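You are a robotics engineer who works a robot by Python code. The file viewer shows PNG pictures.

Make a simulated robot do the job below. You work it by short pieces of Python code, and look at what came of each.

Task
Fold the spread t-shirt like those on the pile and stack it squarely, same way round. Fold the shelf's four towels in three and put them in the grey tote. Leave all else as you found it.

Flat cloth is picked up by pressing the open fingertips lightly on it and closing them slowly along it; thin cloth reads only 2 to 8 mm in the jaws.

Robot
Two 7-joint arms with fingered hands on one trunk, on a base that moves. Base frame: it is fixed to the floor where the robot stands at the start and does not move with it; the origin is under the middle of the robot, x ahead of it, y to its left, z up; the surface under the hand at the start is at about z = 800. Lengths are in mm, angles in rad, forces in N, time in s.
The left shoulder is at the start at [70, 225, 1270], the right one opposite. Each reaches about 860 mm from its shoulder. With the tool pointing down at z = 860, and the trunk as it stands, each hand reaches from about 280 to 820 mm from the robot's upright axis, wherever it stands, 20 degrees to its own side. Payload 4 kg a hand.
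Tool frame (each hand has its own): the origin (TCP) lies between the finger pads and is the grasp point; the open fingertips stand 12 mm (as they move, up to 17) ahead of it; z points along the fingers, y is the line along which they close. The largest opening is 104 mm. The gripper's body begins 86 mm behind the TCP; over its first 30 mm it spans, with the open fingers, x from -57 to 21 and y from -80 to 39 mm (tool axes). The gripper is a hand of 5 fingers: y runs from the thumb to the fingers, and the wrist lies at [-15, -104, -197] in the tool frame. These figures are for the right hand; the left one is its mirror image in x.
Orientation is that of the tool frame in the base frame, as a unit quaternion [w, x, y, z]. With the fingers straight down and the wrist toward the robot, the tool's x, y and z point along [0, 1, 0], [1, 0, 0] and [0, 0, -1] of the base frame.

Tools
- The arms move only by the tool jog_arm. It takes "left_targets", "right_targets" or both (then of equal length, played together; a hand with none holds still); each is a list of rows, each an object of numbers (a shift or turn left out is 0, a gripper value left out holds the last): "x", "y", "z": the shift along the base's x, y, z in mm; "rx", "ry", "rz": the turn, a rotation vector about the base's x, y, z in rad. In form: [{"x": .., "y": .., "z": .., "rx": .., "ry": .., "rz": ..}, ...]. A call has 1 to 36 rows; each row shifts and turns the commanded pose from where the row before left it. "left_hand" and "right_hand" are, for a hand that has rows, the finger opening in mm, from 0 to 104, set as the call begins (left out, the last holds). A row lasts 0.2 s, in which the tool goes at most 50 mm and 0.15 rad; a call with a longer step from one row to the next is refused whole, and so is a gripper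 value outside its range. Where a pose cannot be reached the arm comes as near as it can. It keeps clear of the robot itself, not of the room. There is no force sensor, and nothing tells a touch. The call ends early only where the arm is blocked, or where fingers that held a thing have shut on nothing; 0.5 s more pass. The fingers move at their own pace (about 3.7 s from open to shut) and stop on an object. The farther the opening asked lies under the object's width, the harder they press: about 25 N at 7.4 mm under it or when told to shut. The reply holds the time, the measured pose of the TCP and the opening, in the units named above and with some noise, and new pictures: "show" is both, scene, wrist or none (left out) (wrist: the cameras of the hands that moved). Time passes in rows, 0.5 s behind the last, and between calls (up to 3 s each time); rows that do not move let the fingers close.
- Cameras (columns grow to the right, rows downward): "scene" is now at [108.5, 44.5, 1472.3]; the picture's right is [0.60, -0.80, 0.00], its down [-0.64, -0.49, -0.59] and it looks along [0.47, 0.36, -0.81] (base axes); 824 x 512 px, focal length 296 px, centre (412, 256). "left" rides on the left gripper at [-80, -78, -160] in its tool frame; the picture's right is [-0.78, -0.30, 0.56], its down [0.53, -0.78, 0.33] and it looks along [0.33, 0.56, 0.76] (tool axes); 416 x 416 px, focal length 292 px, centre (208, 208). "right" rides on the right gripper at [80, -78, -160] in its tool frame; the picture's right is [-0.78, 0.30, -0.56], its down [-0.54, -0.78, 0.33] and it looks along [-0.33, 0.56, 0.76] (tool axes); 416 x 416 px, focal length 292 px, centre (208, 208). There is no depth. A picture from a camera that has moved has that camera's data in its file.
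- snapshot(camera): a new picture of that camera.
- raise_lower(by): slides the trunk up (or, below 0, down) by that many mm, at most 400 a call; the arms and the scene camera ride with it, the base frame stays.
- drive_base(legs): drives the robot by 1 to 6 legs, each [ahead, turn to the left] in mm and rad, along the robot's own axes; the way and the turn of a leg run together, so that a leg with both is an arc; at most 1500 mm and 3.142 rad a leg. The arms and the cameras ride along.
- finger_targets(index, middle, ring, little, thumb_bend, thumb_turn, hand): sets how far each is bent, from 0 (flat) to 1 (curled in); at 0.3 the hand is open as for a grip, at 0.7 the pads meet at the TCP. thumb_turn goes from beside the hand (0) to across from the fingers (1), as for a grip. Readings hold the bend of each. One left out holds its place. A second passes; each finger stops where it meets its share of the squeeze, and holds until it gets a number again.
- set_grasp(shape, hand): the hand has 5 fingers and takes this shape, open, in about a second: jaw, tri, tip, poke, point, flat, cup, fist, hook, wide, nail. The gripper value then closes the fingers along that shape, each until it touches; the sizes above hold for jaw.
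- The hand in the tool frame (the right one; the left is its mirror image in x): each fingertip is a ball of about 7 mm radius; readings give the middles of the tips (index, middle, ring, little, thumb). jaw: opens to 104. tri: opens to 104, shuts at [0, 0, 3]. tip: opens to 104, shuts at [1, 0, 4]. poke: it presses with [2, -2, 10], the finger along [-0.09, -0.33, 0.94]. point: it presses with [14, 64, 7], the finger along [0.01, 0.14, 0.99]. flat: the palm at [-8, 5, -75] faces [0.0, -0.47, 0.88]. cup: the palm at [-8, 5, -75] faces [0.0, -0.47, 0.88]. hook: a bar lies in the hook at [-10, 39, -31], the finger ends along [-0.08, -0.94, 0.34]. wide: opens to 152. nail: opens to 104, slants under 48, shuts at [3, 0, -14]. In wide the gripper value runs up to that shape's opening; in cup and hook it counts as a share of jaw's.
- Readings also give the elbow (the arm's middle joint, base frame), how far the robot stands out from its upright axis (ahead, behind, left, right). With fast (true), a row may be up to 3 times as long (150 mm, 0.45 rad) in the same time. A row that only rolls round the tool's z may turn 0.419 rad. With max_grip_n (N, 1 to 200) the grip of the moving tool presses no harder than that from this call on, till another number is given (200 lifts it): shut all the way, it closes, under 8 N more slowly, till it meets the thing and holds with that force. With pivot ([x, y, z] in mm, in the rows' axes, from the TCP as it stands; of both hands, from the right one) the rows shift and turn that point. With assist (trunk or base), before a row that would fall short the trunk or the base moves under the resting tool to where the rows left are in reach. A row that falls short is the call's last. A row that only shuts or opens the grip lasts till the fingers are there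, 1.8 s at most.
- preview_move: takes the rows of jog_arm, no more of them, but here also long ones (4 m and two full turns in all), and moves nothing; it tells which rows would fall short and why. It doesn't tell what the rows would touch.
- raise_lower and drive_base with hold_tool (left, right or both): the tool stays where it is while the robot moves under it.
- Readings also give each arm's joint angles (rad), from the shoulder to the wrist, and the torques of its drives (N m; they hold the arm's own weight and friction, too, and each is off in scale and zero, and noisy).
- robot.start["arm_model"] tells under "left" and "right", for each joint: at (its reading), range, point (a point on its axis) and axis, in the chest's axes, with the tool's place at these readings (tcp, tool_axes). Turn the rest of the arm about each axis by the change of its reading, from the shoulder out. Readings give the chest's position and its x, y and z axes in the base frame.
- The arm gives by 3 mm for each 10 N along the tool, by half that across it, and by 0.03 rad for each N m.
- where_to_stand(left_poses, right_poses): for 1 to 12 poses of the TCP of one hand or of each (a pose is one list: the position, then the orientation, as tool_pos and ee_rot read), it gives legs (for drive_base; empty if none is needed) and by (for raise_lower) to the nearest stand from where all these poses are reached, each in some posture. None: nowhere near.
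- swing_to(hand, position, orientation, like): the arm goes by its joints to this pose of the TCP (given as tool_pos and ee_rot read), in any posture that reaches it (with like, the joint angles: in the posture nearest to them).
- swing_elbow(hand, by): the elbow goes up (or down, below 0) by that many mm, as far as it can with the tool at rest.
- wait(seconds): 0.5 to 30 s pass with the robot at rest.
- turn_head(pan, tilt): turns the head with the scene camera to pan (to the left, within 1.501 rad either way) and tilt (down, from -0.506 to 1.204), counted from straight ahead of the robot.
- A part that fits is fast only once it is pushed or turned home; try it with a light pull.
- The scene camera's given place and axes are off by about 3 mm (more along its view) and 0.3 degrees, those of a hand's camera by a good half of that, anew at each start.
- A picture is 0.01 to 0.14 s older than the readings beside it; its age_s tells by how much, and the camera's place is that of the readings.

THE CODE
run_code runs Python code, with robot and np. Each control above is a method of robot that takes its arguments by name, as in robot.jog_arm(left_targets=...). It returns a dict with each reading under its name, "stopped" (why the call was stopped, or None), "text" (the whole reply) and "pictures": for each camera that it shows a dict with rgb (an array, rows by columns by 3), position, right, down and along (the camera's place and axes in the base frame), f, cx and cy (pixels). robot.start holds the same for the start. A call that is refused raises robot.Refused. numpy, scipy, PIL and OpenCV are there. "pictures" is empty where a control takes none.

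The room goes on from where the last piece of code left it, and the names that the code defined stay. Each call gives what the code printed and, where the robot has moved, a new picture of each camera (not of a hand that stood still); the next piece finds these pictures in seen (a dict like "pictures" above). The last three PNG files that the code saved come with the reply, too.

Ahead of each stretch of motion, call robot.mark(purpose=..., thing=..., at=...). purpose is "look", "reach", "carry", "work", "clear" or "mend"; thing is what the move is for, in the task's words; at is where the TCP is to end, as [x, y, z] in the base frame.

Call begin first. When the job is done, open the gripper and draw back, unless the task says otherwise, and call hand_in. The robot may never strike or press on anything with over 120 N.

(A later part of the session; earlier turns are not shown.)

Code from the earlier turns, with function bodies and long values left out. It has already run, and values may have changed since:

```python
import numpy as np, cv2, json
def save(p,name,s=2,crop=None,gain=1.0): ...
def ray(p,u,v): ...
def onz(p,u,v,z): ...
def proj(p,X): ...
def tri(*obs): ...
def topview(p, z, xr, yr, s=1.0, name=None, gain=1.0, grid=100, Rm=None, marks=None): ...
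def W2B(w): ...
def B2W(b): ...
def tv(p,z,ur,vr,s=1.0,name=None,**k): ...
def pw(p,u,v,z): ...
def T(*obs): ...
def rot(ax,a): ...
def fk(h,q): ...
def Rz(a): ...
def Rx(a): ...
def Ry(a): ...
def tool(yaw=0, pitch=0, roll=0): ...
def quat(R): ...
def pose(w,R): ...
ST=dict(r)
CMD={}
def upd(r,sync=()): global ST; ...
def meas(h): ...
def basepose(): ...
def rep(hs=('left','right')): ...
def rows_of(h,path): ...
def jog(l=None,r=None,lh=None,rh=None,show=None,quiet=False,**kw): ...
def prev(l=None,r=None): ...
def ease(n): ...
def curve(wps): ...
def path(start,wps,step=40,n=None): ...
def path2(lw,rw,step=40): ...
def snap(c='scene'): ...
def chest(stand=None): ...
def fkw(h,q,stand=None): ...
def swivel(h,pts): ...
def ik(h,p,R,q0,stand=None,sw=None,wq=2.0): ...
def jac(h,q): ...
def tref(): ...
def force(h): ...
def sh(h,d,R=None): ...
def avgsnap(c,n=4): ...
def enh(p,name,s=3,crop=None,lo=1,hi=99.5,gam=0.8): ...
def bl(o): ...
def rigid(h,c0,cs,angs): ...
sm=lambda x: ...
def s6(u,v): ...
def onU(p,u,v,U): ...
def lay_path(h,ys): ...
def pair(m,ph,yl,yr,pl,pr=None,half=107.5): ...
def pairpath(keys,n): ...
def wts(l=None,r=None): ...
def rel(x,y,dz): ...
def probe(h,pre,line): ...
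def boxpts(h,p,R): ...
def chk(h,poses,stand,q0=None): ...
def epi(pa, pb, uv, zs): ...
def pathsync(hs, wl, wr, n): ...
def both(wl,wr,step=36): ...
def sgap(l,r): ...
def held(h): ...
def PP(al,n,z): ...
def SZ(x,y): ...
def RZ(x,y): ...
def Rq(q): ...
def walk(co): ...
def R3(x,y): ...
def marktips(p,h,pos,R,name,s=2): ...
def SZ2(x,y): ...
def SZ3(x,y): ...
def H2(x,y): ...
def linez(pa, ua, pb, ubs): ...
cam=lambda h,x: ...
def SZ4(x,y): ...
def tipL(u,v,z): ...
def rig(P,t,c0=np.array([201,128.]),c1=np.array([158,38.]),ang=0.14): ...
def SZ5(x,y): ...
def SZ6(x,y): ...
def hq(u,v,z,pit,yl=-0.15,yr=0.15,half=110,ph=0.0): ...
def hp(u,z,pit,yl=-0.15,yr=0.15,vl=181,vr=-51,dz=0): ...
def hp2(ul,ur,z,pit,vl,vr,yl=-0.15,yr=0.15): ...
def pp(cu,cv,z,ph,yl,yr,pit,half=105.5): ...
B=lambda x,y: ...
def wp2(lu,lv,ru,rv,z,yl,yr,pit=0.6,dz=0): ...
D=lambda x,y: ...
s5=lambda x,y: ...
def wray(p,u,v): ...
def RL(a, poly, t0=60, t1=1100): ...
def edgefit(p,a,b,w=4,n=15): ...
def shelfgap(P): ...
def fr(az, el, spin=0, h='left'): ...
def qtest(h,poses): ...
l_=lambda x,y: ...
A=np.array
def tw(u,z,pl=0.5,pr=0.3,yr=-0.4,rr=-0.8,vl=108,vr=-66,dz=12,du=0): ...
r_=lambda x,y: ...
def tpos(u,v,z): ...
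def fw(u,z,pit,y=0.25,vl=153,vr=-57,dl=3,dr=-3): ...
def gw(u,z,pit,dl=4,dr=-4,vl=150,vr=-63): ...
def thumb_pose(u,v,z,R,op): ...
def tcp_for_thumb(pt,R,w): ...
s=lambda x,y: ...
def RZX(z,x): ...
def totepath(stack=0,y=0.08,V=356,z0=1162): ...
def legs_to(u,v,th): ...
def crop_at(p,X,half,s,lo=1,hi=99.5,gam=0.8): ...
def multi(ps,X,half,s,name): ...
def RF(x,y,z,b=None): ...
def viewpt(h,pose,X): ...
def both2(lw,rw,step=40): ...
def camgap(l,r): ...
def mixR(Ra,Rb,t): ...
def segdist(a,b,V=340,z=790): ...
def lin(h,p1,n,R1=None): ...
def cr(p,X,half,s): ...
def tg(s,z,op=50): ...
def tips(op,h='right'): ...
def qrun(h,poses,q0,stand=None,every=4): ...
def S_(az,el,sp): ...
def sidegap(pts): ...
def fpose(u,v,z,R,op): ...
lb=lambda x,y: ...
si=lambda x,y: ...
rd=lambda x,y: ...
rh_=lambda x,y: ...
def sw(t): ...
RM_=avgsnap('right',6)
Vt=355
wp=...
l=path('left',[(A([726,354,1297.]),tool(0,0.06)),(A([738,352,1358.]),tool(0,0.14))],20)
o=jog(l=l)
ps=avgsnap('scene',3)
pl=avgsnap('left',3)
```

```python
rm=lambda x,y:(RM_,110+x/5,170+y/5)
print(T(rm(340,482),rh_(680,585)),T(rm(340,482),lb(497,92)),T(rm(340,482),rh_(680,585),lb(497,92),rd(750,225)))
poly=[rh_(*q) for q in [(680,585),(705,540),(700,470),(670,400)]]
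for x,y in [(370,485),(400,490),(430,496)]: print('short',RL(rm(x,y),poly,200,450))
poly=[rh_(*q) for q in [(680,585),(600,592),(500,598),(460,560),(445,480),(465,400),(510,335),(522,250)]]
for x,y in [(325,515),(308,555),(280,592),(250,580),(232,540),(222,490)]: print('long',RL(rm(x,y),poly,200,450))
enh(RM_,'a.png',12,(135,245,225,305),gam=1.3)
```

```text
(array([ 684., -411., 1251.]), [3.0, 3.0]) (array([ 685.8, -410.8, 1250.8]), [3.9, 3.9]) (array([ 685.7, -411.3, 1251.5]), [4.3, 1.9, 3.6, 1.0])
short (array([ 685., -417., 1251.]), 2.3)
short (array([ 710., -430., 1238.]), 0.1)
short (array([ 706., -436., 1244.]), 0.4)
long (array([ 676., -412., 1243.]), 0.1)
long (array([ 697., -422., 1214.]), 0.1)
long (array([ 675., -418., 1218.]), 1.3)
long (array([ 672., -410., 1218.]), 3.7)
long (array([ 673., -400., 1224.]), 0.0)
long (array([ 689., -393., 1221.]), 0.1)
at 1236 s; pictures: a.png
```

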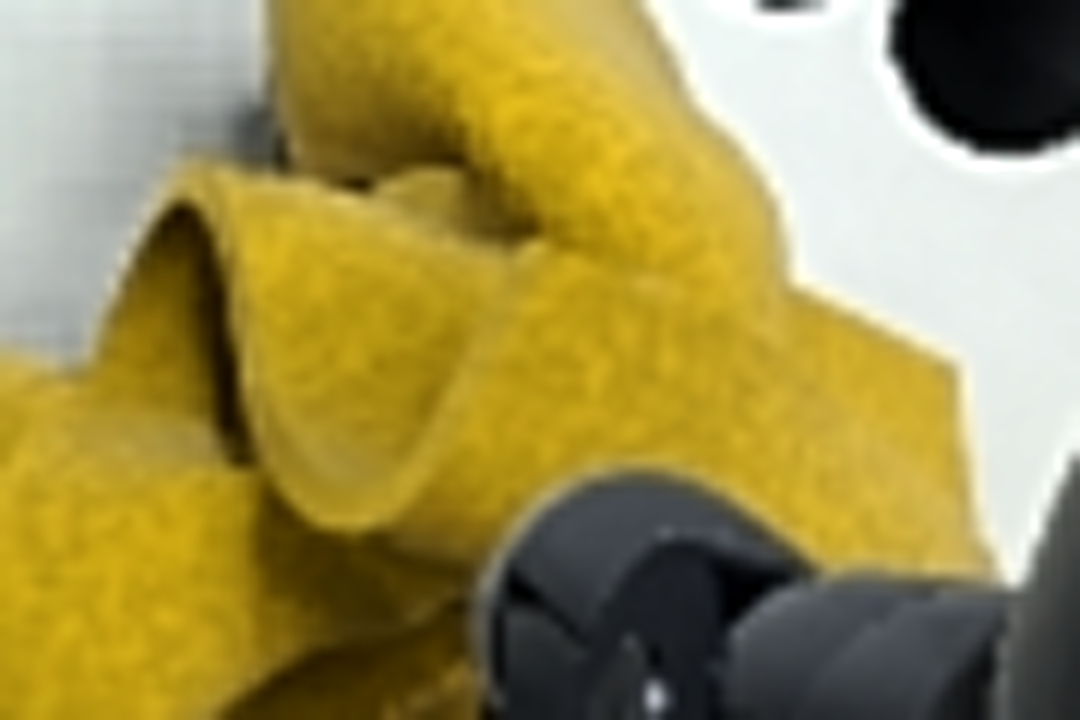

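```python
zz=A([0.04,-0.6,-0.8]);zz/=np.linalg.norm(zz);yy=A([0.36,0.74,-0.55]);yy-=zz*(yy@zz);yy/=np.linalg.norm(yy);Ry_=np.stack([np.cross(yy,zz),yy,zz],1)
Ky=A([686,-412,1251.5]);Py=Ky+23*zz-3*yy
rw=[(A([650,-385,1330.]),mixR(CMD['right'][1],Ry_,0.6)),(Py-55*zz,Ry_)]
lw=[(A([680,325,1380.]),tool(-0.15,0.35)),(A([540,255,1330.]),tool(-0.5,0.6))]
l,r=both2(lw,rw,38);print(len(l),camgap(l,r));q,mx=qrun('right',r,ST['right_joint angles'],None,4);o=prev(l,r)
if 'every row' in o['text']:
    robot.mark(purpose='reach',thing='corner of the yellow towel',at=list(W2B(Py)))
    o=jog(l=l,r=r,rh=24)
    RN=avgsnap('right',5);enh(RN,'a.png',5,(100,160,300,360),gam=1.1)
```

```text
13 608
[ 574. -392. 1347.] 0.0 [ 0.64  1.87 -0.7   2.05  1.55 -0.31  0.21] elb [  99. -518. 1515.]
[ 623. -386. 1340.] 0.0 [ 0.94  1.31 -0.56  1.74  1.47 -1.17 -0.3 ] elb [ 223. -513. 1396.]
[ 662. -386. 1320.] 0.0 [ 1.25  0.99 -0.77  1.42  1.29 -1.58 -0.72] elb [ 324. -462. 1391.]
[ 684. -395. 1279.] 0.0 [ 1.34  0.83 -0.95  1.22  1.15 -1.69 -1.02] elb [ 366. -427. 1395.]
every row is in reach
left fingertips at the last pose, as now bent (base frame): [[418.0, 436.0, 1342.0], [419.0, 453.0, 1342.0], [419.0, 470.0, 1345.0], [415.0, 485.0, 1356.0], [377.0, 446.0, 1315.0]]
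right fingertips at the last pose, as now bent (base frame): [[777.0, -85.0, 1264.0], [793.0, -83.0, 1269.0], [808.0, -79.0, 1275.0], [820.0, -69.0, 1288.0], [781.0, -118.0, 1289.0]]
t 1238.6 stop None base [5.668e+01 2.917e+01 2.000e-02] chest z 1438.3
  left [ 537.5  255.5 1331.5] err [-2.5  0.5  1.5] [ 0.001 -0.001  0.001] w 35.4 elb [ 213.  435. 1178.] q [ 0.27  0.56  0.21  2.4   0.99 -1.34  0.01] tq [8.3 6.6 2.5 2.7 0.1 1.  0.1]
  right [ 680.8 -394.8 1280.2] err [-2.8  0.3  1.5] [ 0.001  0.002 -0.003] w 25.4 elb [ 368. -423. 1385.] q [ 1.29  0.81 -0.85  1.23  1.1  -1.74 -1.04] tq [12.4  2.8  6.7  2.1 -0.   0.4  0. ]
at 1239 s; pictures: scene, right, left, a.png
```

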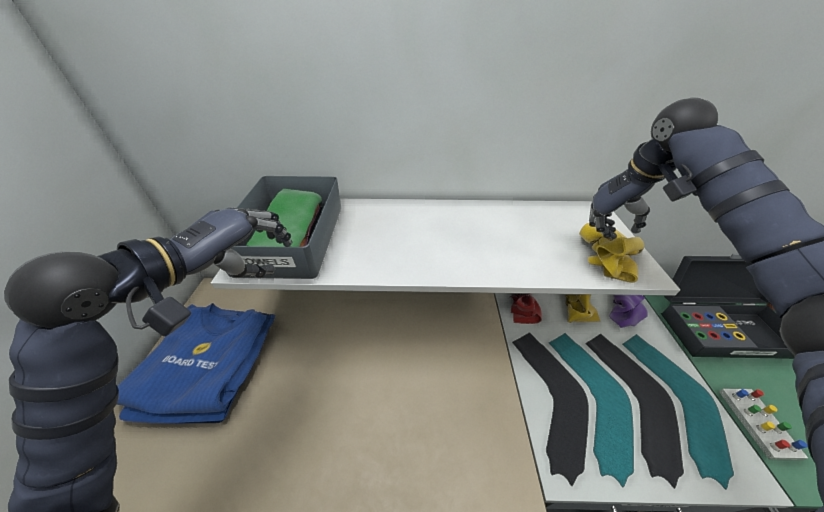

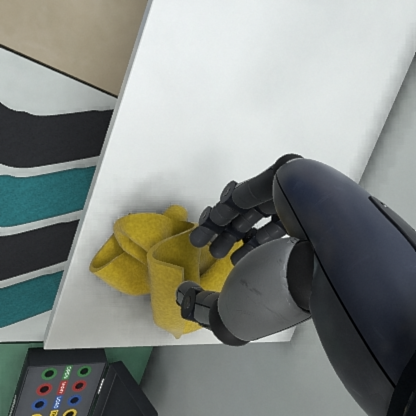

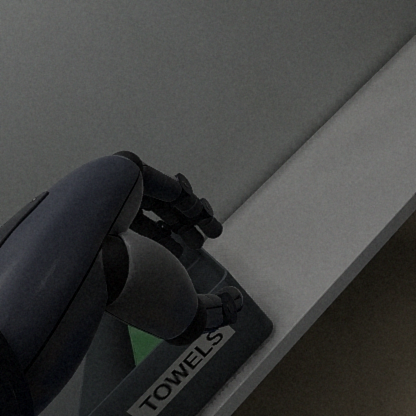

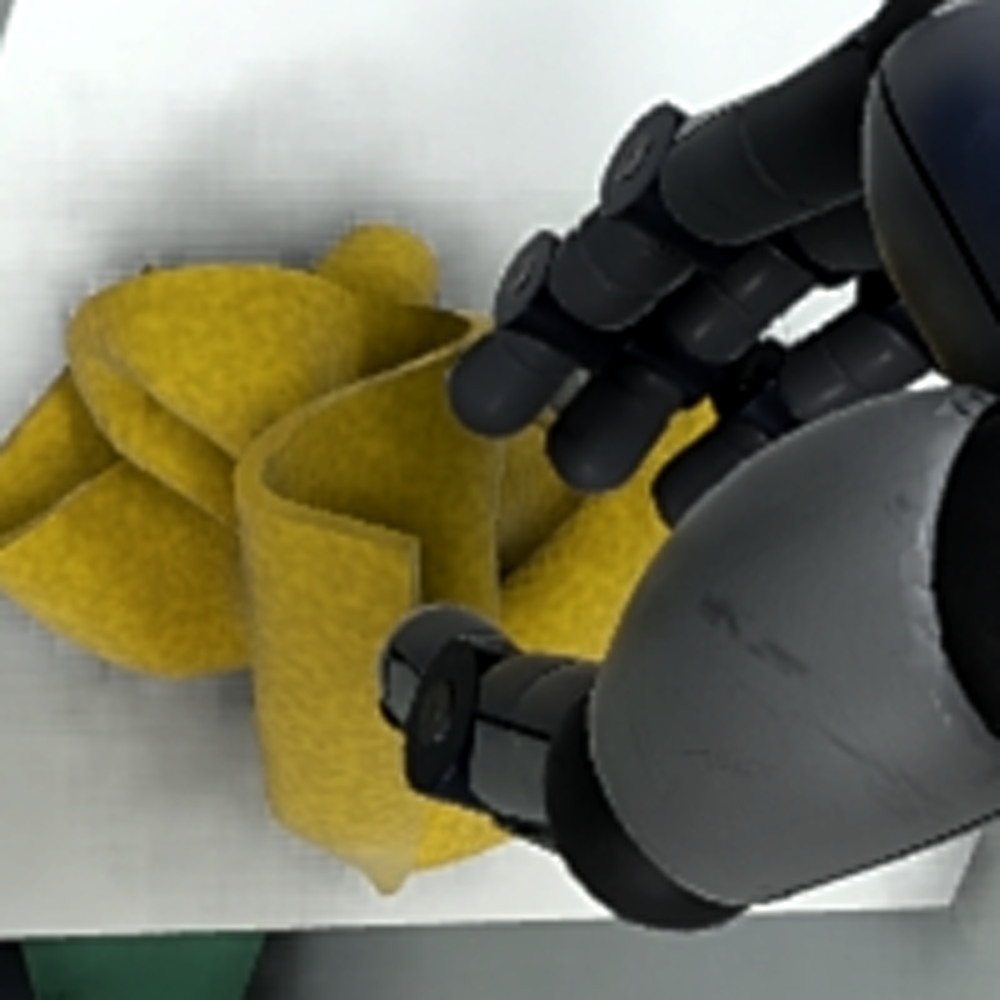

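```python
rn=lambda x,y:(RN,100+x/5,160+y/5)
z12=lambda x,y:(RM_,135+x/12,245+y/12)
K,e=T(rn(412,541),z12(535,243));print(K,e,T(rn(412,541),rh_(680,585)),T(rn(412,541),z12(535,243),rh_(680,585),lb(497,92)))
P_,R_=meas('right');print('tool',(R_.T@(K-P_)).round())
poly=[z12(*q) for q in [(535,243),(490,310),(445,400),(405,490),(360,522),(300,500),(260,410),(240,300),(215,200)]]
for x,y in [(350,525),(290,508),(252,485),(270,435),(340,392),(420,360)]:
    X,e=RL(rn(x,y),poly,150,320);print('long',X,e,(R_.T@(X-P_)).round())
poly=[z12(*q) for q in [(535,243),(600,268),(700,292),(780,325),(860,400),(940,500)]]
for x,y in [(414,570),(414,600)]:
    X,e=RL(rn(x,y),poly,150,320);print('short',X,e,(R_.T@(X-P_)).round())
poly=[rh_(*q) for q in [(680,585),(705,540),(700,470),(670,400)]]
for x,y in [(414,570),(414,600)]:
    X,e=RL(rn(x,y),poly,150,320);print('short',X,e,(R_.T@(X-P_)).round())
```

```text
[ 688.3 -413.4 1247.2] [0.6, 0.6] (array([ 685.3, -411.6, 1253.1]), [0.5, 0.5]) (array([ 686. , -411.6, 1252.3]), [0.6, 3.0, 1.1, 3.0])
tool [-4.  7. 38.]
long [ 673. -410. 1255.] 0.0 [ 9. -1. 29.]
long [ 664. -409. 1253.] 0.0 [18. -2. 30.]
long [ 668. -416. 1229.] 0.0 [19.  7. 53.]
long [ 675. -412. 1216.] 0.1 [16. 20. 61.]
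long [ 687. -404. 1211.] 0.0 [ 9. 33. 61.]
long [ 699. -395. 1213.] 0.0 [-0. 43. 55.]
short [ 691. -419. 1247.] 0.0 [-8.  4. 41.]
short [ 692. -423. 1248.] 0.0 [-10.   0.  43.]
short [ 687. -416. 1253.] 0.1 [-5.  1. 35.]
short [ 690. -422. 1252.] 0.1 [-9. -2. 39.]
at 1239 s; pictures: none, as the robot has not moved
```

```python
Pc=CMD['right'][0];P1=Pc+Ry_@A([-1,-2,53])
r=lin('right',P1,1)[:0]+[(Pc+(P1-Pc)*t,Ry_) for t in (0.25,0.55,0.8,0.95,1.0)]
o=jog(r=r)
pr=avgsnap('right',4);enh(pr,'a.png',6,(120,180,290,340),gam=1.0)
```

```text
t 1240.0 stop None base [5.668e+01 2.917e+01 2.000e-02] chest z 1438.3
  right [ 683.3 -428.7 1238.4] err [-2.6 -0.1  0.7] [ 0.005  0.001 -0.002] w 25.4 elb [ 355. -431. 1371.] q [ 1.22  0.85 -0.84  1.16  1.09 -1.64 -1.12] tq [12.5  2.8  6.5  1.8 -0.1  0.5 -0.1]
at 1240 s; pictures: scene, right, a.png
```

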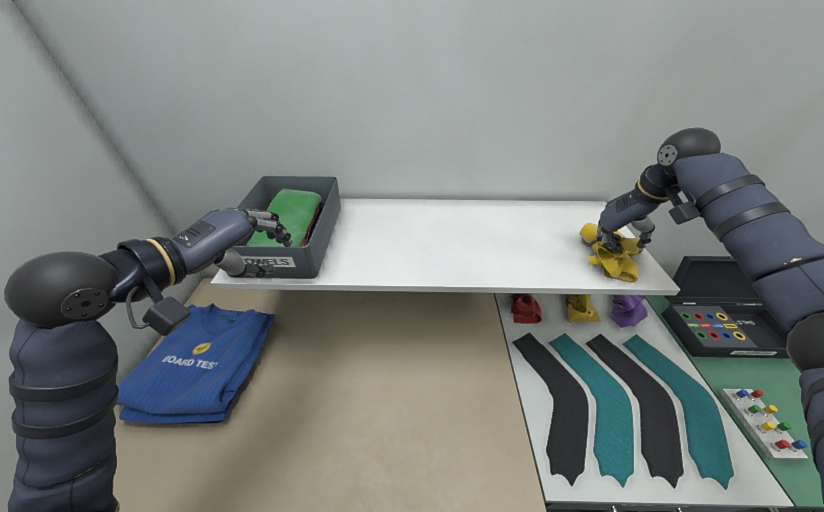

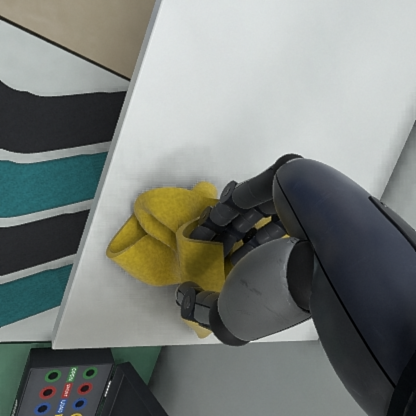

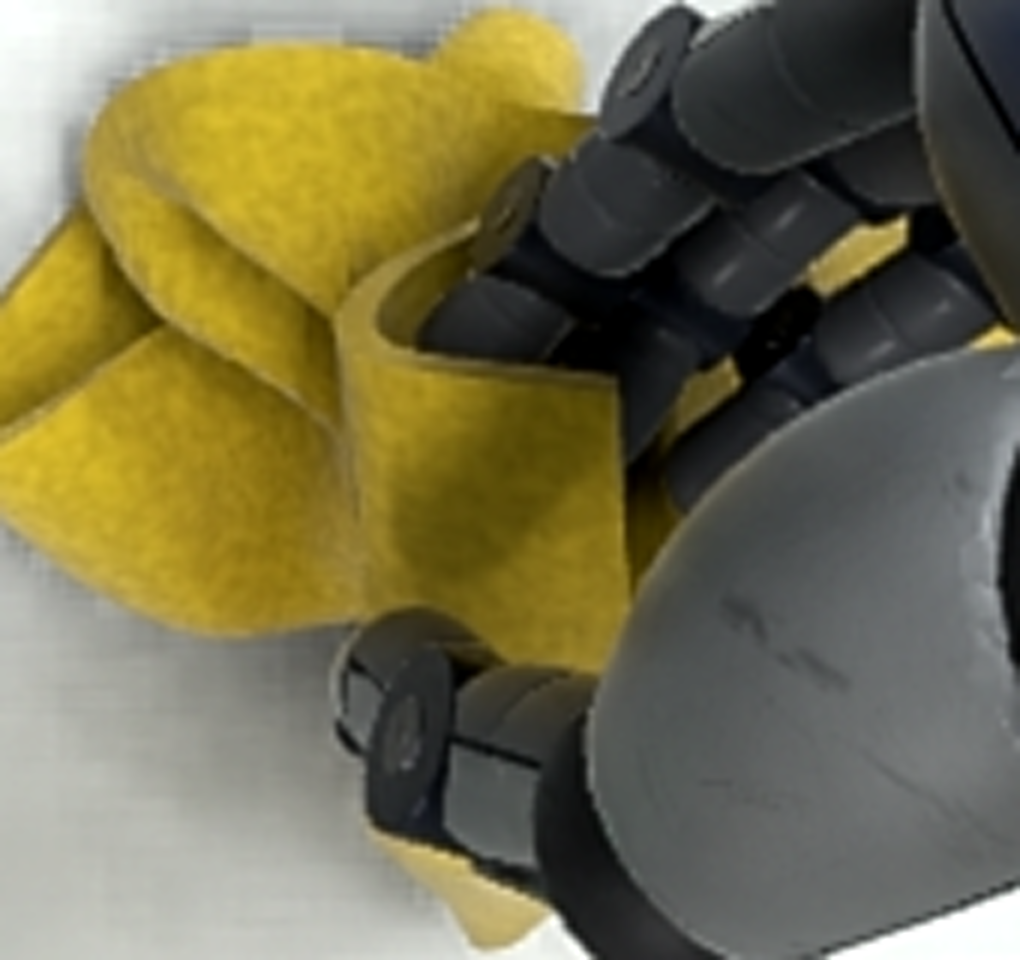

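```python
K,e=T((pr,222.6,243.5),rn(412,541),z12(535,243));P_,R_=meas('right');k=R_.T@(K-P_);print(K,e,k.round(1))
P2=P1+Ry_@A([np.clip(k[0]+1,-4,4),1,np.clip(22+k[2],0,6)])
r=lin('right',P2,3)+[(P2,Ry_)]*3
o=jog(r=r,rh=0);print(np.array(ST['right_fingertips']).round(1))
pr=avgsnap('right',4);enh(pr,'a.png',6,(120,180,290,340),gam=1.0)
```

```text
[ 686.6 -411.8 1248.3] [2.0, 1.7, 0.6] [ -0.9   8.6 -17.9]
t 1241.7 stop None base [5.668e+01 2.917e+01 2.000e-02] chest z 1438.3
  right [ 684.  -430.4 1234.5] err [-2.3 -0.1  0.6] [ 0.005  0.001 -0.002] w 0.0 elb [ 355. -431. 1370.] q [ 1.21  0.85 -0.84  1.16  1.09 -1.63 -1.13] tq [12.6  3.   6.5  2.1 -0.1  0.4 -0.1]
[[  7.4   2.7   3.7]
 [-11.1   5.1   6.3]
 [-27.9  -0.3   0.1]
 [-42.4   2.1 -12.5]
 [  0.8  -9.7   3.6]]
at 1242 s; pictures: scene, right, a.png
```

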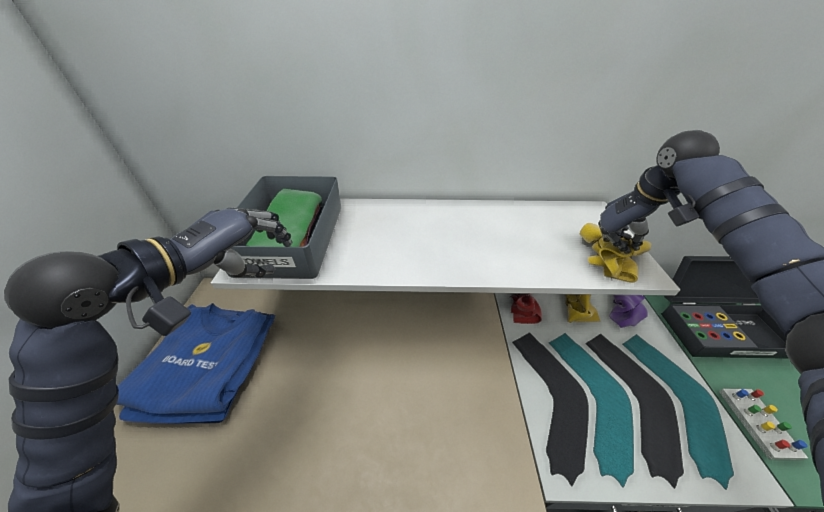

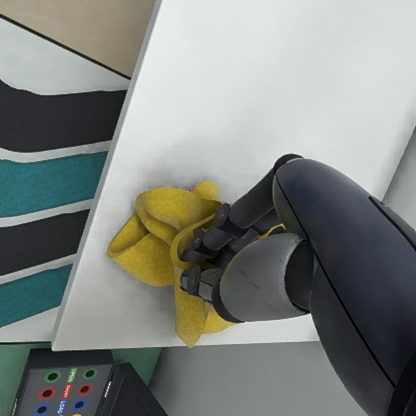

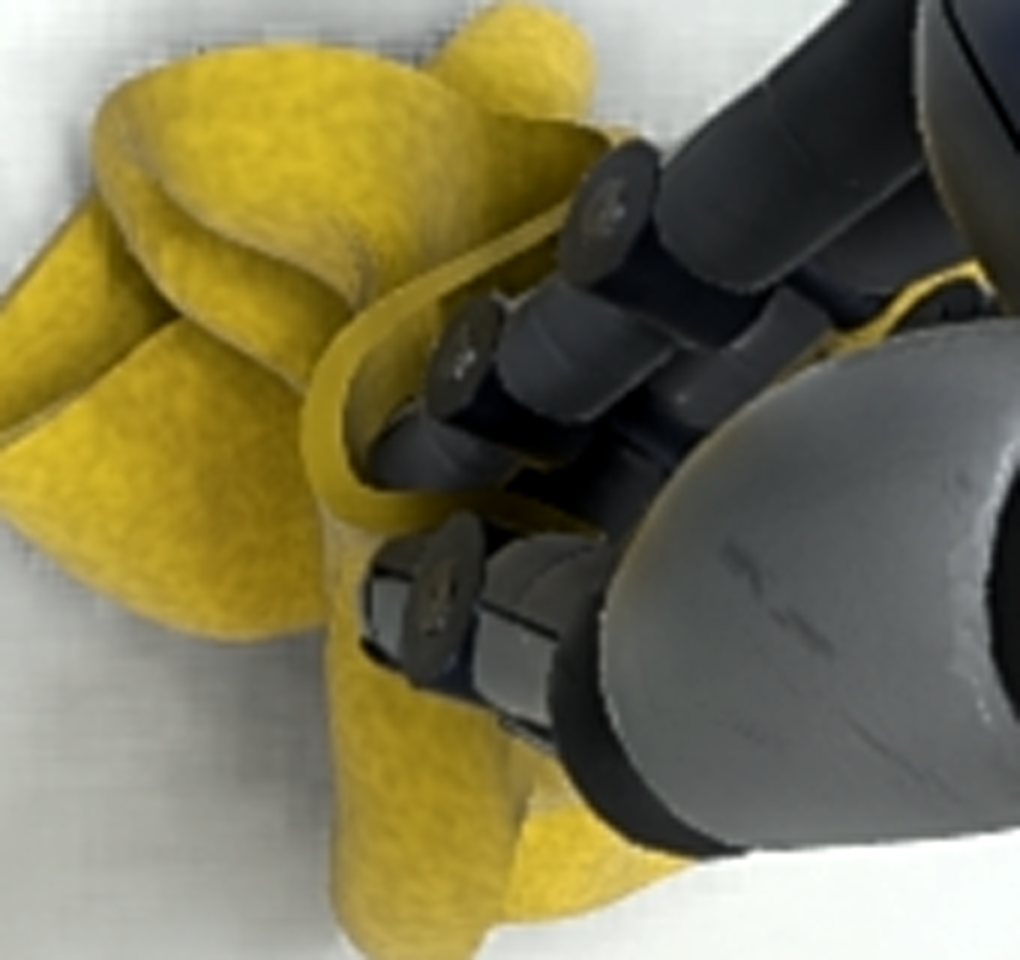

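```python
Rend=tool(0.35,0.5)
r=path('right',[(A([682,-410,1310.]),mixR(Ry_,Rend,0.3)),(A([665,-320,1410.]),mixR(Ry_,Rend,0.75)),(A([635,-190,1465.]),tool(0.35,0.62)),(A([595,-95,1470.]),Rend)],32)
print(len(r));o=prev(r=r)
if 'every row' in o['text']:
    robot.mark(purpose='carry',thing='yellow towel to the table',at=list(W2B([300,-60,1310])))
    o=jog(r=r);print(np.array(ST['right_fingertips'])[4])
    ps=snap('scene');save(ps,'a.png',4,(380,100,640,350))
```

```text
20
every row is in reach
right fingertips at the last pose, as now bent (base frame): [[582.0, 150.0, 1469.0], [594.0, 138.0, 1470.0], [601.0, 123.0, 1471.0], [608.0, 109.0, 1484.0], [577.0, 139.0, 1463.0]]
t 1246.4 stop None base [5.668e+01 2.917e+01 2.000e-02] chest z 1437.8
  right [ 592.8  -95.2 1470.9] err [-2.2 -0.2  0.9] [ 0.002  0.001 -0.002] w 0.0 elb [ 392. -391. 1375.] q [ 1.27  0.68 -0.6   2.18  0.86 -1.6   0.72] tq [10.7  0.9  6.  -0.3 -0.6  1.  -0.1]
[ 0.1 -6.5  2.4]
at 1247 s; pictures: scene, right, a.png
```

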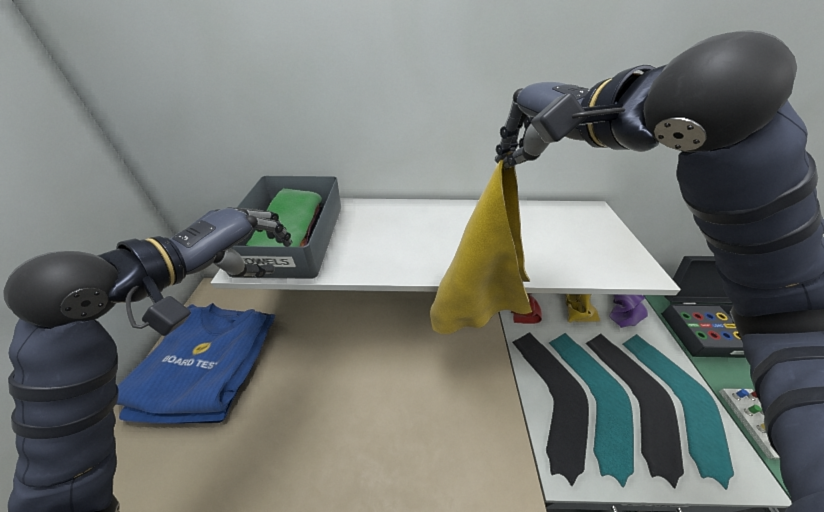

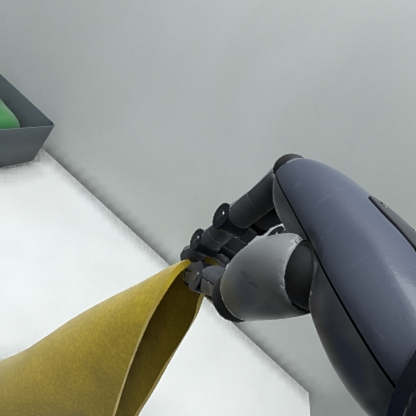

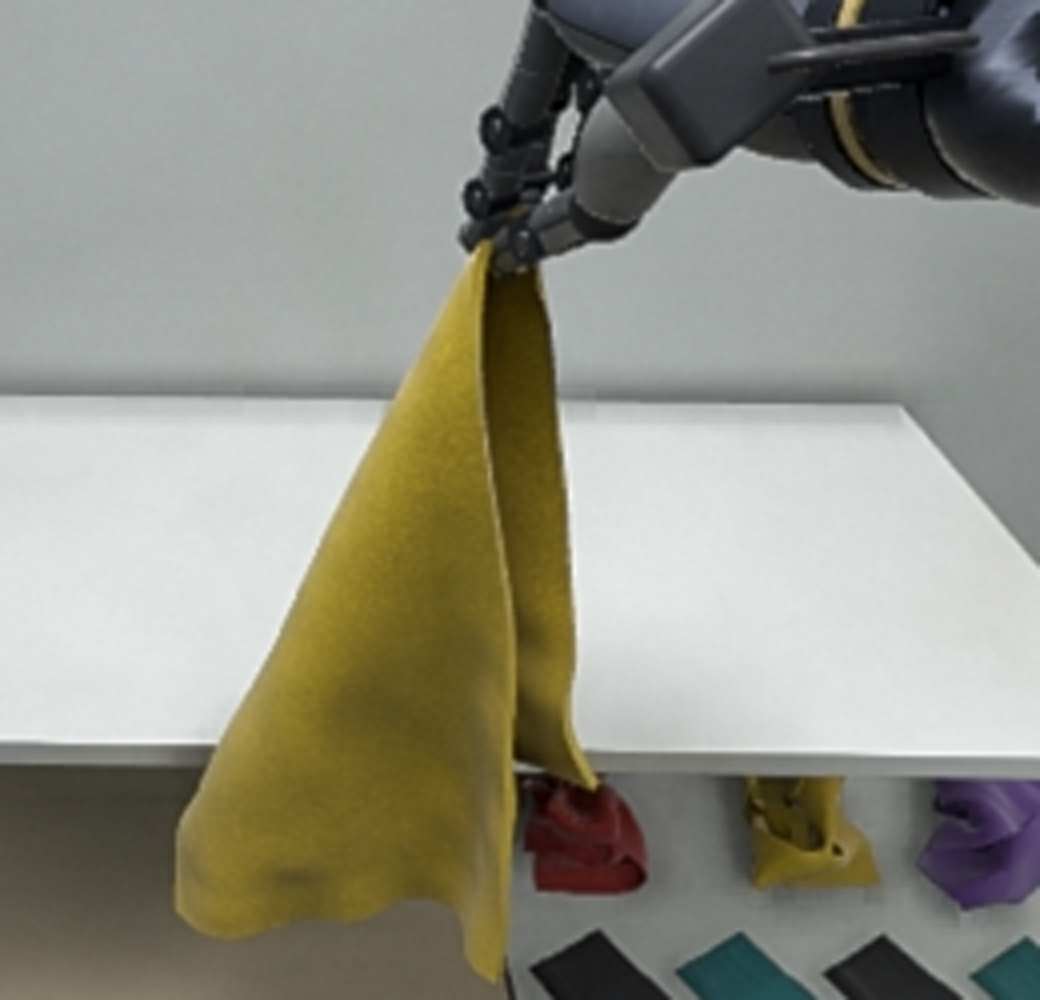

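```python
o=robot.drive_base(legs=[[-264.0,0.0]]);upd(o,('left','right'));rep()
ps=snap('scene');save(ps,'a.png',4,(380,100,640,370));pr=snap('right');save(pr,'b.png',2)
```

```text
t 1252.6 stop None base [-2.1172e+02  1.8290e+01  2.0000e-02] chest z 1437.8
  left [ 267.7  251.9 1331.6] err [0. 0. 0.] [0. 0. 0.] w 35.4 elb [ -56.  430. 1178.] q [ 0.28  0.57  0.21  2.39  0.99 -1.34  0.01] tq [ 7.3  6.4  2.8  2.9 -0.1  1.2  0. ]
  right [ 323.7  -98.8 1471.2] err [0. 0. 0.] [0. 0. 0.] w 0.0 elb [ 124. -395. 1375.] q [ 1.27  0.68 -0.59  2.18  0.86 -1.6   0.72] tq [10.7  0.7  5.9  0.  -0.7  1.  -0. ]
at 1254 s; pictures: scene, right, left, a.png, b.png
```

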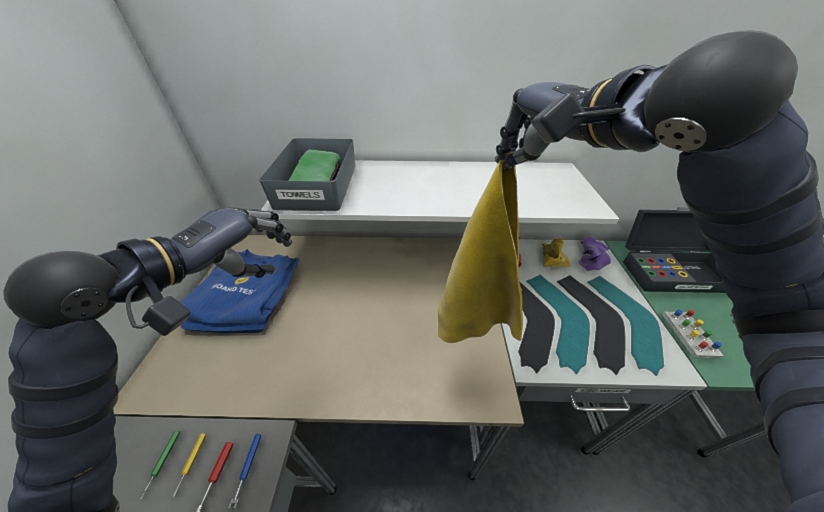

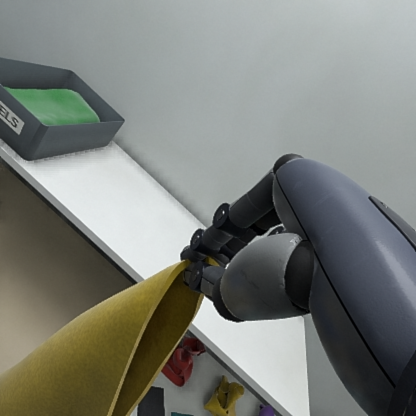

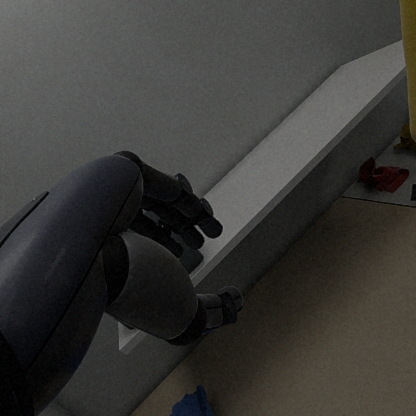

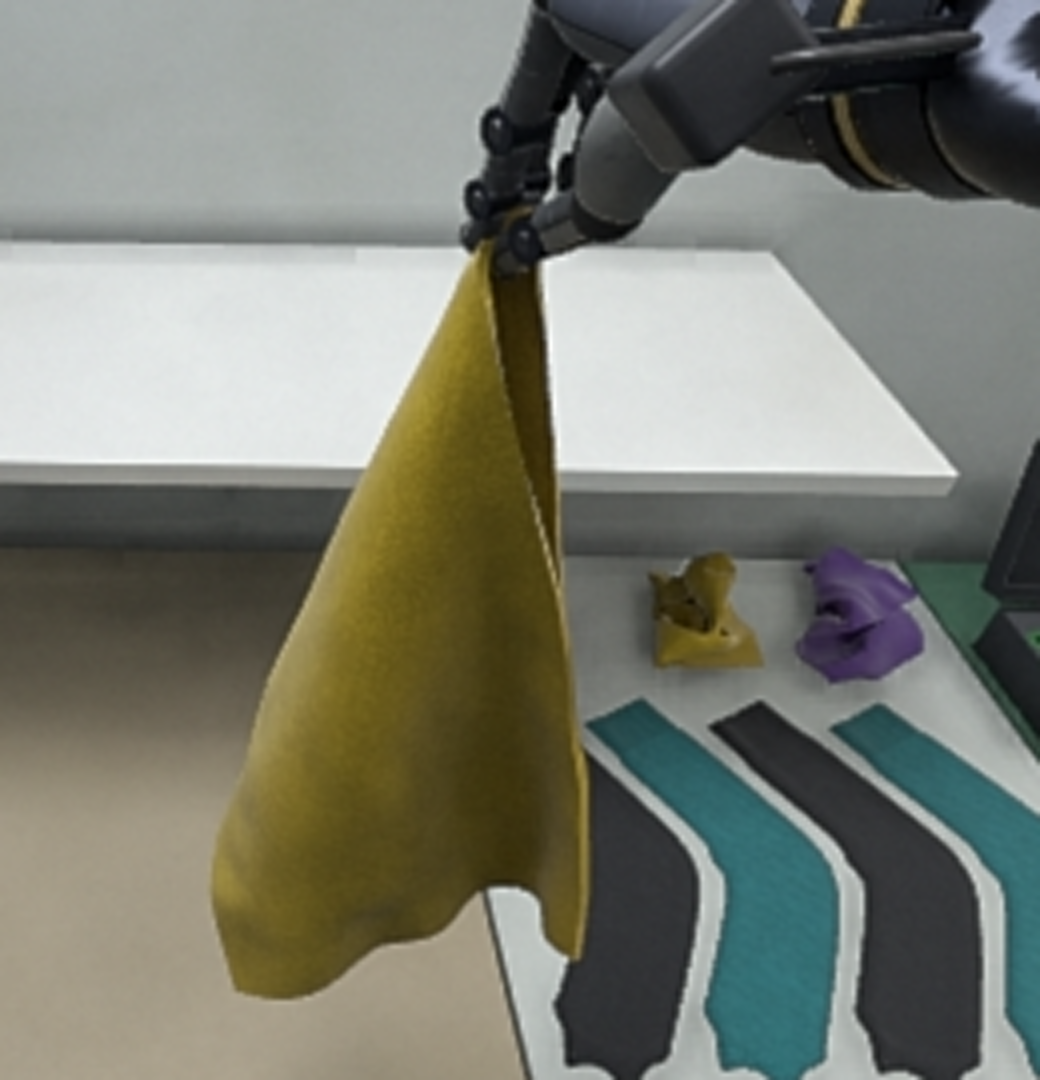

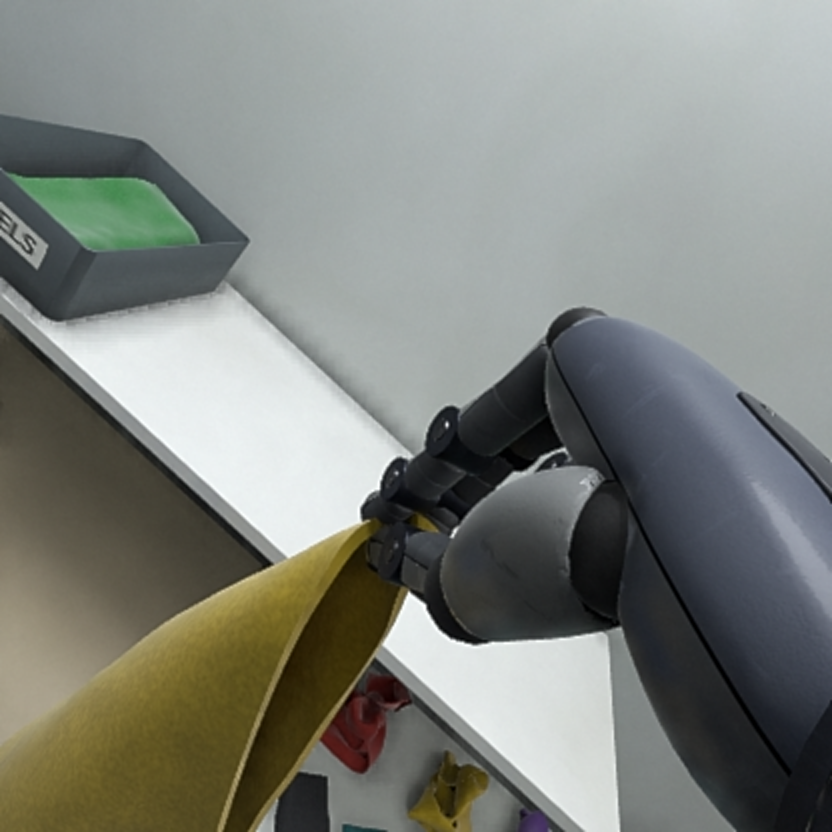

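```python
rw=[(A([325,-120,1305.]),tool(-1.05,0.35))]
Rl0=fr(-0.75,0.05,0,'left')
lw=[(A([220,150,1220.]),mixR(CMD['left'][1],Rl0,0.55)),(A([175,0,1110.]),Rl0)]
l,r=both2(lw,rw,34);print(len(l),camgap(l,r));q,mx=qrun('right',r,ST['right_joint angles'],None,5);o=prev(l,r)
if 'every row' in o['text']:
    robot.mark(purpose='reach',thing='second corner of the yellow towel',at=list(W2B([270,-110,1110])))
    o=jog(l=l,r=r,lh=28);o=robot.wait(seconds=1.5);upd(o)
    ps=avgsnap('scene',2);pl=avgsnap('left',3);pr=avgsnap('right',2);save(ps,'a.png',5,(370,200,580,420));enh(pl,'b.png',2);save(pr,'c.png',2)
```

```text
17 299
[ 324.  -99. 1468.] 0.0 [ 1.27  0.67 -0.61  2.19  0.83 -1.62  0.75] elb [ 125. -394. 1374.]
[ 324. -106. 1415.] 0.0 [ 1.28  0.55 -0.83  2.24  0.47 -1.99  1.1 ] elb [ 147. -357. 1367.]
[ 325. -113. 1361.] 0.0 [ 1.86  0.52 -1.66  2.09  0.88 -2.01  1.98] elb [ 151. -343. 1521.]
[ 325. -120. 1308.] 0.0 [ 1.97  0.29 -1.97  1.83  1.25 -2.01  2.41] elb [ 164. -274. 1557.]
[ 325. -120. 1305.] 0.0 [ 1.97  0.28 -1.98  1.81  1.28 -2.01  2.43] elb [ 165. -270. 1556.]
left hand would fall short: row 17 (row 17: joint 7 at its end (1 is at the shoulder); short by 9.0 mm and 0.035 rad; another posture of the arm reaches the last pose; with assist the robot looks for a place from which the rows are in reach)
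left fingertips at the last pose, as now bent (base frame): [[174.0, 89.0, 1115.0], [173.0, 90.0, 1098.0], [169.0, 91.0, 1082.0], [157.0, 98.0, 1067.0], [156.0, 44.0, 1110.0]]
right fingertips at the last pose, as now bent (base frame): [[354.0, 18.0, 1303.0], [343.0, 5.0, 1303.0], [330.0, -6.0, 1306.0], [319.0, -16.0, 1319.0], [343.0, 19.0, 1301.0]]
at 1257 s; pictures: scene
```

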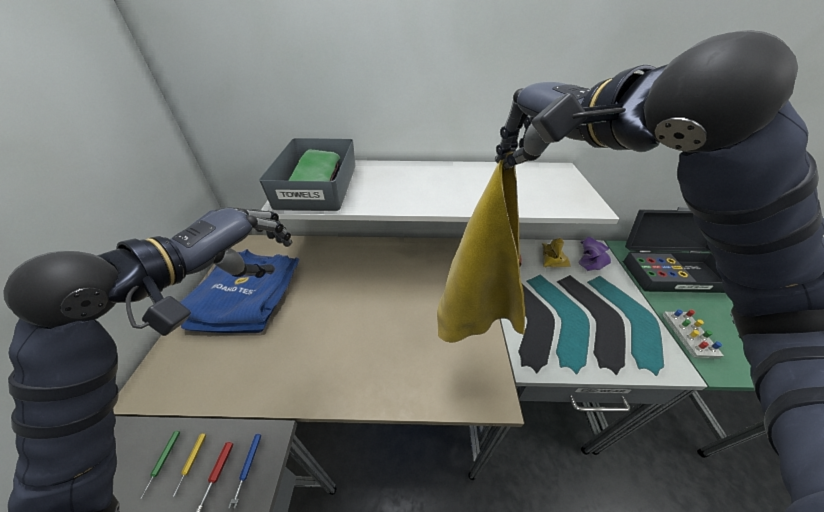

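```python
for az_,el_,sp_ in [(0.3,0.6,0.0),(0.3,0.6,0.3),(0.5,0.6,0.4),(0.15,0.5,0.1)]:
    r=path('right',[(A([345,-100,1370.]),mixR(CMD['right'][1],S_(az_,el_,sp_),0.45)),(A([345,-85,1285.]),S_(az_,el_,sp_))],34)
    print(az_,el_,sp_,len(r));q,mx=qrun('right',r,ST['right_joint angles'],None,50);print(mx)
Rl0=fr(-1.25,0.1,0,'left')
l=path('left',[(A([255,185,1220.]),mixR(CMD['left'][1],Rl0,0.55)),(A([235,75,1100.]),Rl0)],34);q,mx=qrun('left',l,ST['left_joint angles'],None,4)
```

```text
0.3 0.6 0.0 17
[ 325.  -99. 1466.] 0.0 [ 1.24  0.68 -0.6   2.2   0.83 -1.6   0.76] elb [ 123. -396. 1369.]
[ 345.  -85. 1285.] 0.0 [ 0.63  0.22 -0.79  2.16 -0.47 -1.98  2.09] elb [  67. -258. 1183.]
0.005880452782063627
0.3 0.6 0.3 20
[ 325.  -99. 1467.] 0.0 [ 1.25  0.68 -0.6   2.19  0.83 -1.6   0.76] elb [ 123. -396. 1370.]
[ 345.  -85. 1285.] 0.0 [ 0.53 -0.04 -0.56  2.11 -0.62 -2.01  2.04] elb [  45. -174. 1163.]
0.0246914107796658
0.5 0.6 0.4 19
[ 325.  -99. 1466.] 0.0 [ 1.25  0.68 -0.59  2.19  0.84 -1.6   0.76] elb [ 123. -396. 1370.]
[ 345.  -85. 1285.] 0.0 [ 0.56  0.07 -0.52  2.18 -0.33 -2.01  2.08] elb [  55. -212. 1168.]
0.0372182699611464
0.15 0.5 0.1 19
[ 325.  -99. 1466.] 0.0 [ 1.25  0.68 -0.6   2.2   0.83 -1.59  0.76] elb [ 123. -396. 1369.]
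[ 345.  -85. 1285.] 0.0 [ 0.58  0.1  -0.77  2.08 -0.69 -2.01  2.21] elb [  56. -216. 1169.]
0.006082071865486292
[ 267.  250. 1328.] 0.0 [ 0.26  0.55  0.22  2.39  0.99 -1.33  0.02] elb [ -60.  426. 1174.]
[ 262.  221. 1273.] 0.0 [ 0.07  0.34  0.26  2.34  1.01 -1.22  0.14] elb [-109.  362. 1130.]
[ 253.  174. 1205.] 0.0 [-0.13  0.08  0.23  2.24  1.05 -1.05  0.18] elb [-172.  278. 1110.]
[ 239.   99. 1124.] 0.0 [-0.3  -0.17  0.14  2.02  1.2  -0.86  0.07] elb [-223.  191. 1121.]
[ 235.   75. 1100.] 0.0 [-0.33 -0.24  0.11  1.92  1.28 -0.81  0.  ] elb [-230.  169. 1128.]
at 1257 s; pictures: none, as the robot has not moved
```

```python
Rr0=S_(0.3,0.55,0.25)
rw=[(A([345,-100,1370.]),mixR(CMD['right'][1],Rr0,0.45)),(A([340,-85,1290.]),Rr0)]
lw=[(A([255,190,1220.]),mixR(CMD['left'][1],Rl0,0.55)),(A([240,95,1100.]),Rl0)]
l,r=both2(lw,rw,36);print(len(l),camgap(l,r));o=prev(l,r)
if 'every row' in o['text']:
    robot.mark(purpose='reach',thing='second corner of the yellow towel',at=list(W2B([280,-50,1100])))
    o=jog(l=l,r=r,lh=28);o=robot.wait(seconds=1.5);upd(o)
    ps=avgsnap('scene',2);pl=avgsnap('left',3);pr=avgsnap('right',2);save(ps,'a.png',5,(350,200,560,420));enh(pl,'b.png',2);save(pr,'c.png',2)
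```

```text
18 351
every row is in reach
left fingertips at the last pose, as now bent (base frame): [[206.0, 193.0, 1106.0], [205.0, 195.0, 1089.0], [201.0, 199.0, 1072.0], [194.0, 210.0, 1058.0], [168.0, 162.0, 1100.0]]
right fingertips at the last pose, as now bent (base frame): [[355.0, 55.0, 1293.0], [345.0, 53.0, 1279.0], [332.0, 51.0, 1268.0], [316.0, 40.0, 1262.0], [346.0, 61.0, 1291.0]]
t 1263.4 stop None base [-2.1163e+02  1.8250e+01  2.0000e-02] chest z 1438.3
  left [ 240.3   94.6 1099.8] err [ 0.3 -0.4 -0.2] [0.001 0.001 0.003] w 27.0 elb [-224.  318. 1125.] q [-0.3   0.23 -0.19  1.91  1.51 -0.37  0.14] tq [ 3.4  1.   1.2  7.4  0.4  0.1 -0.1]
  right [ 340.1  -84.4 1290.1] err [0.1 0.6 0.1] [-0.001 -0.003  0.001] w 0.0 elb [  49. -202. 1165.] q [ 0.55  0.05 -0.64  2.16 -0.58 -2.    2.12] tq [ 9.5 -1.6  3.1  2.9 -0.5  1.  -0.1]
at 1265 s; pictures: scene, right, left, a.png, b.png, c.png
```

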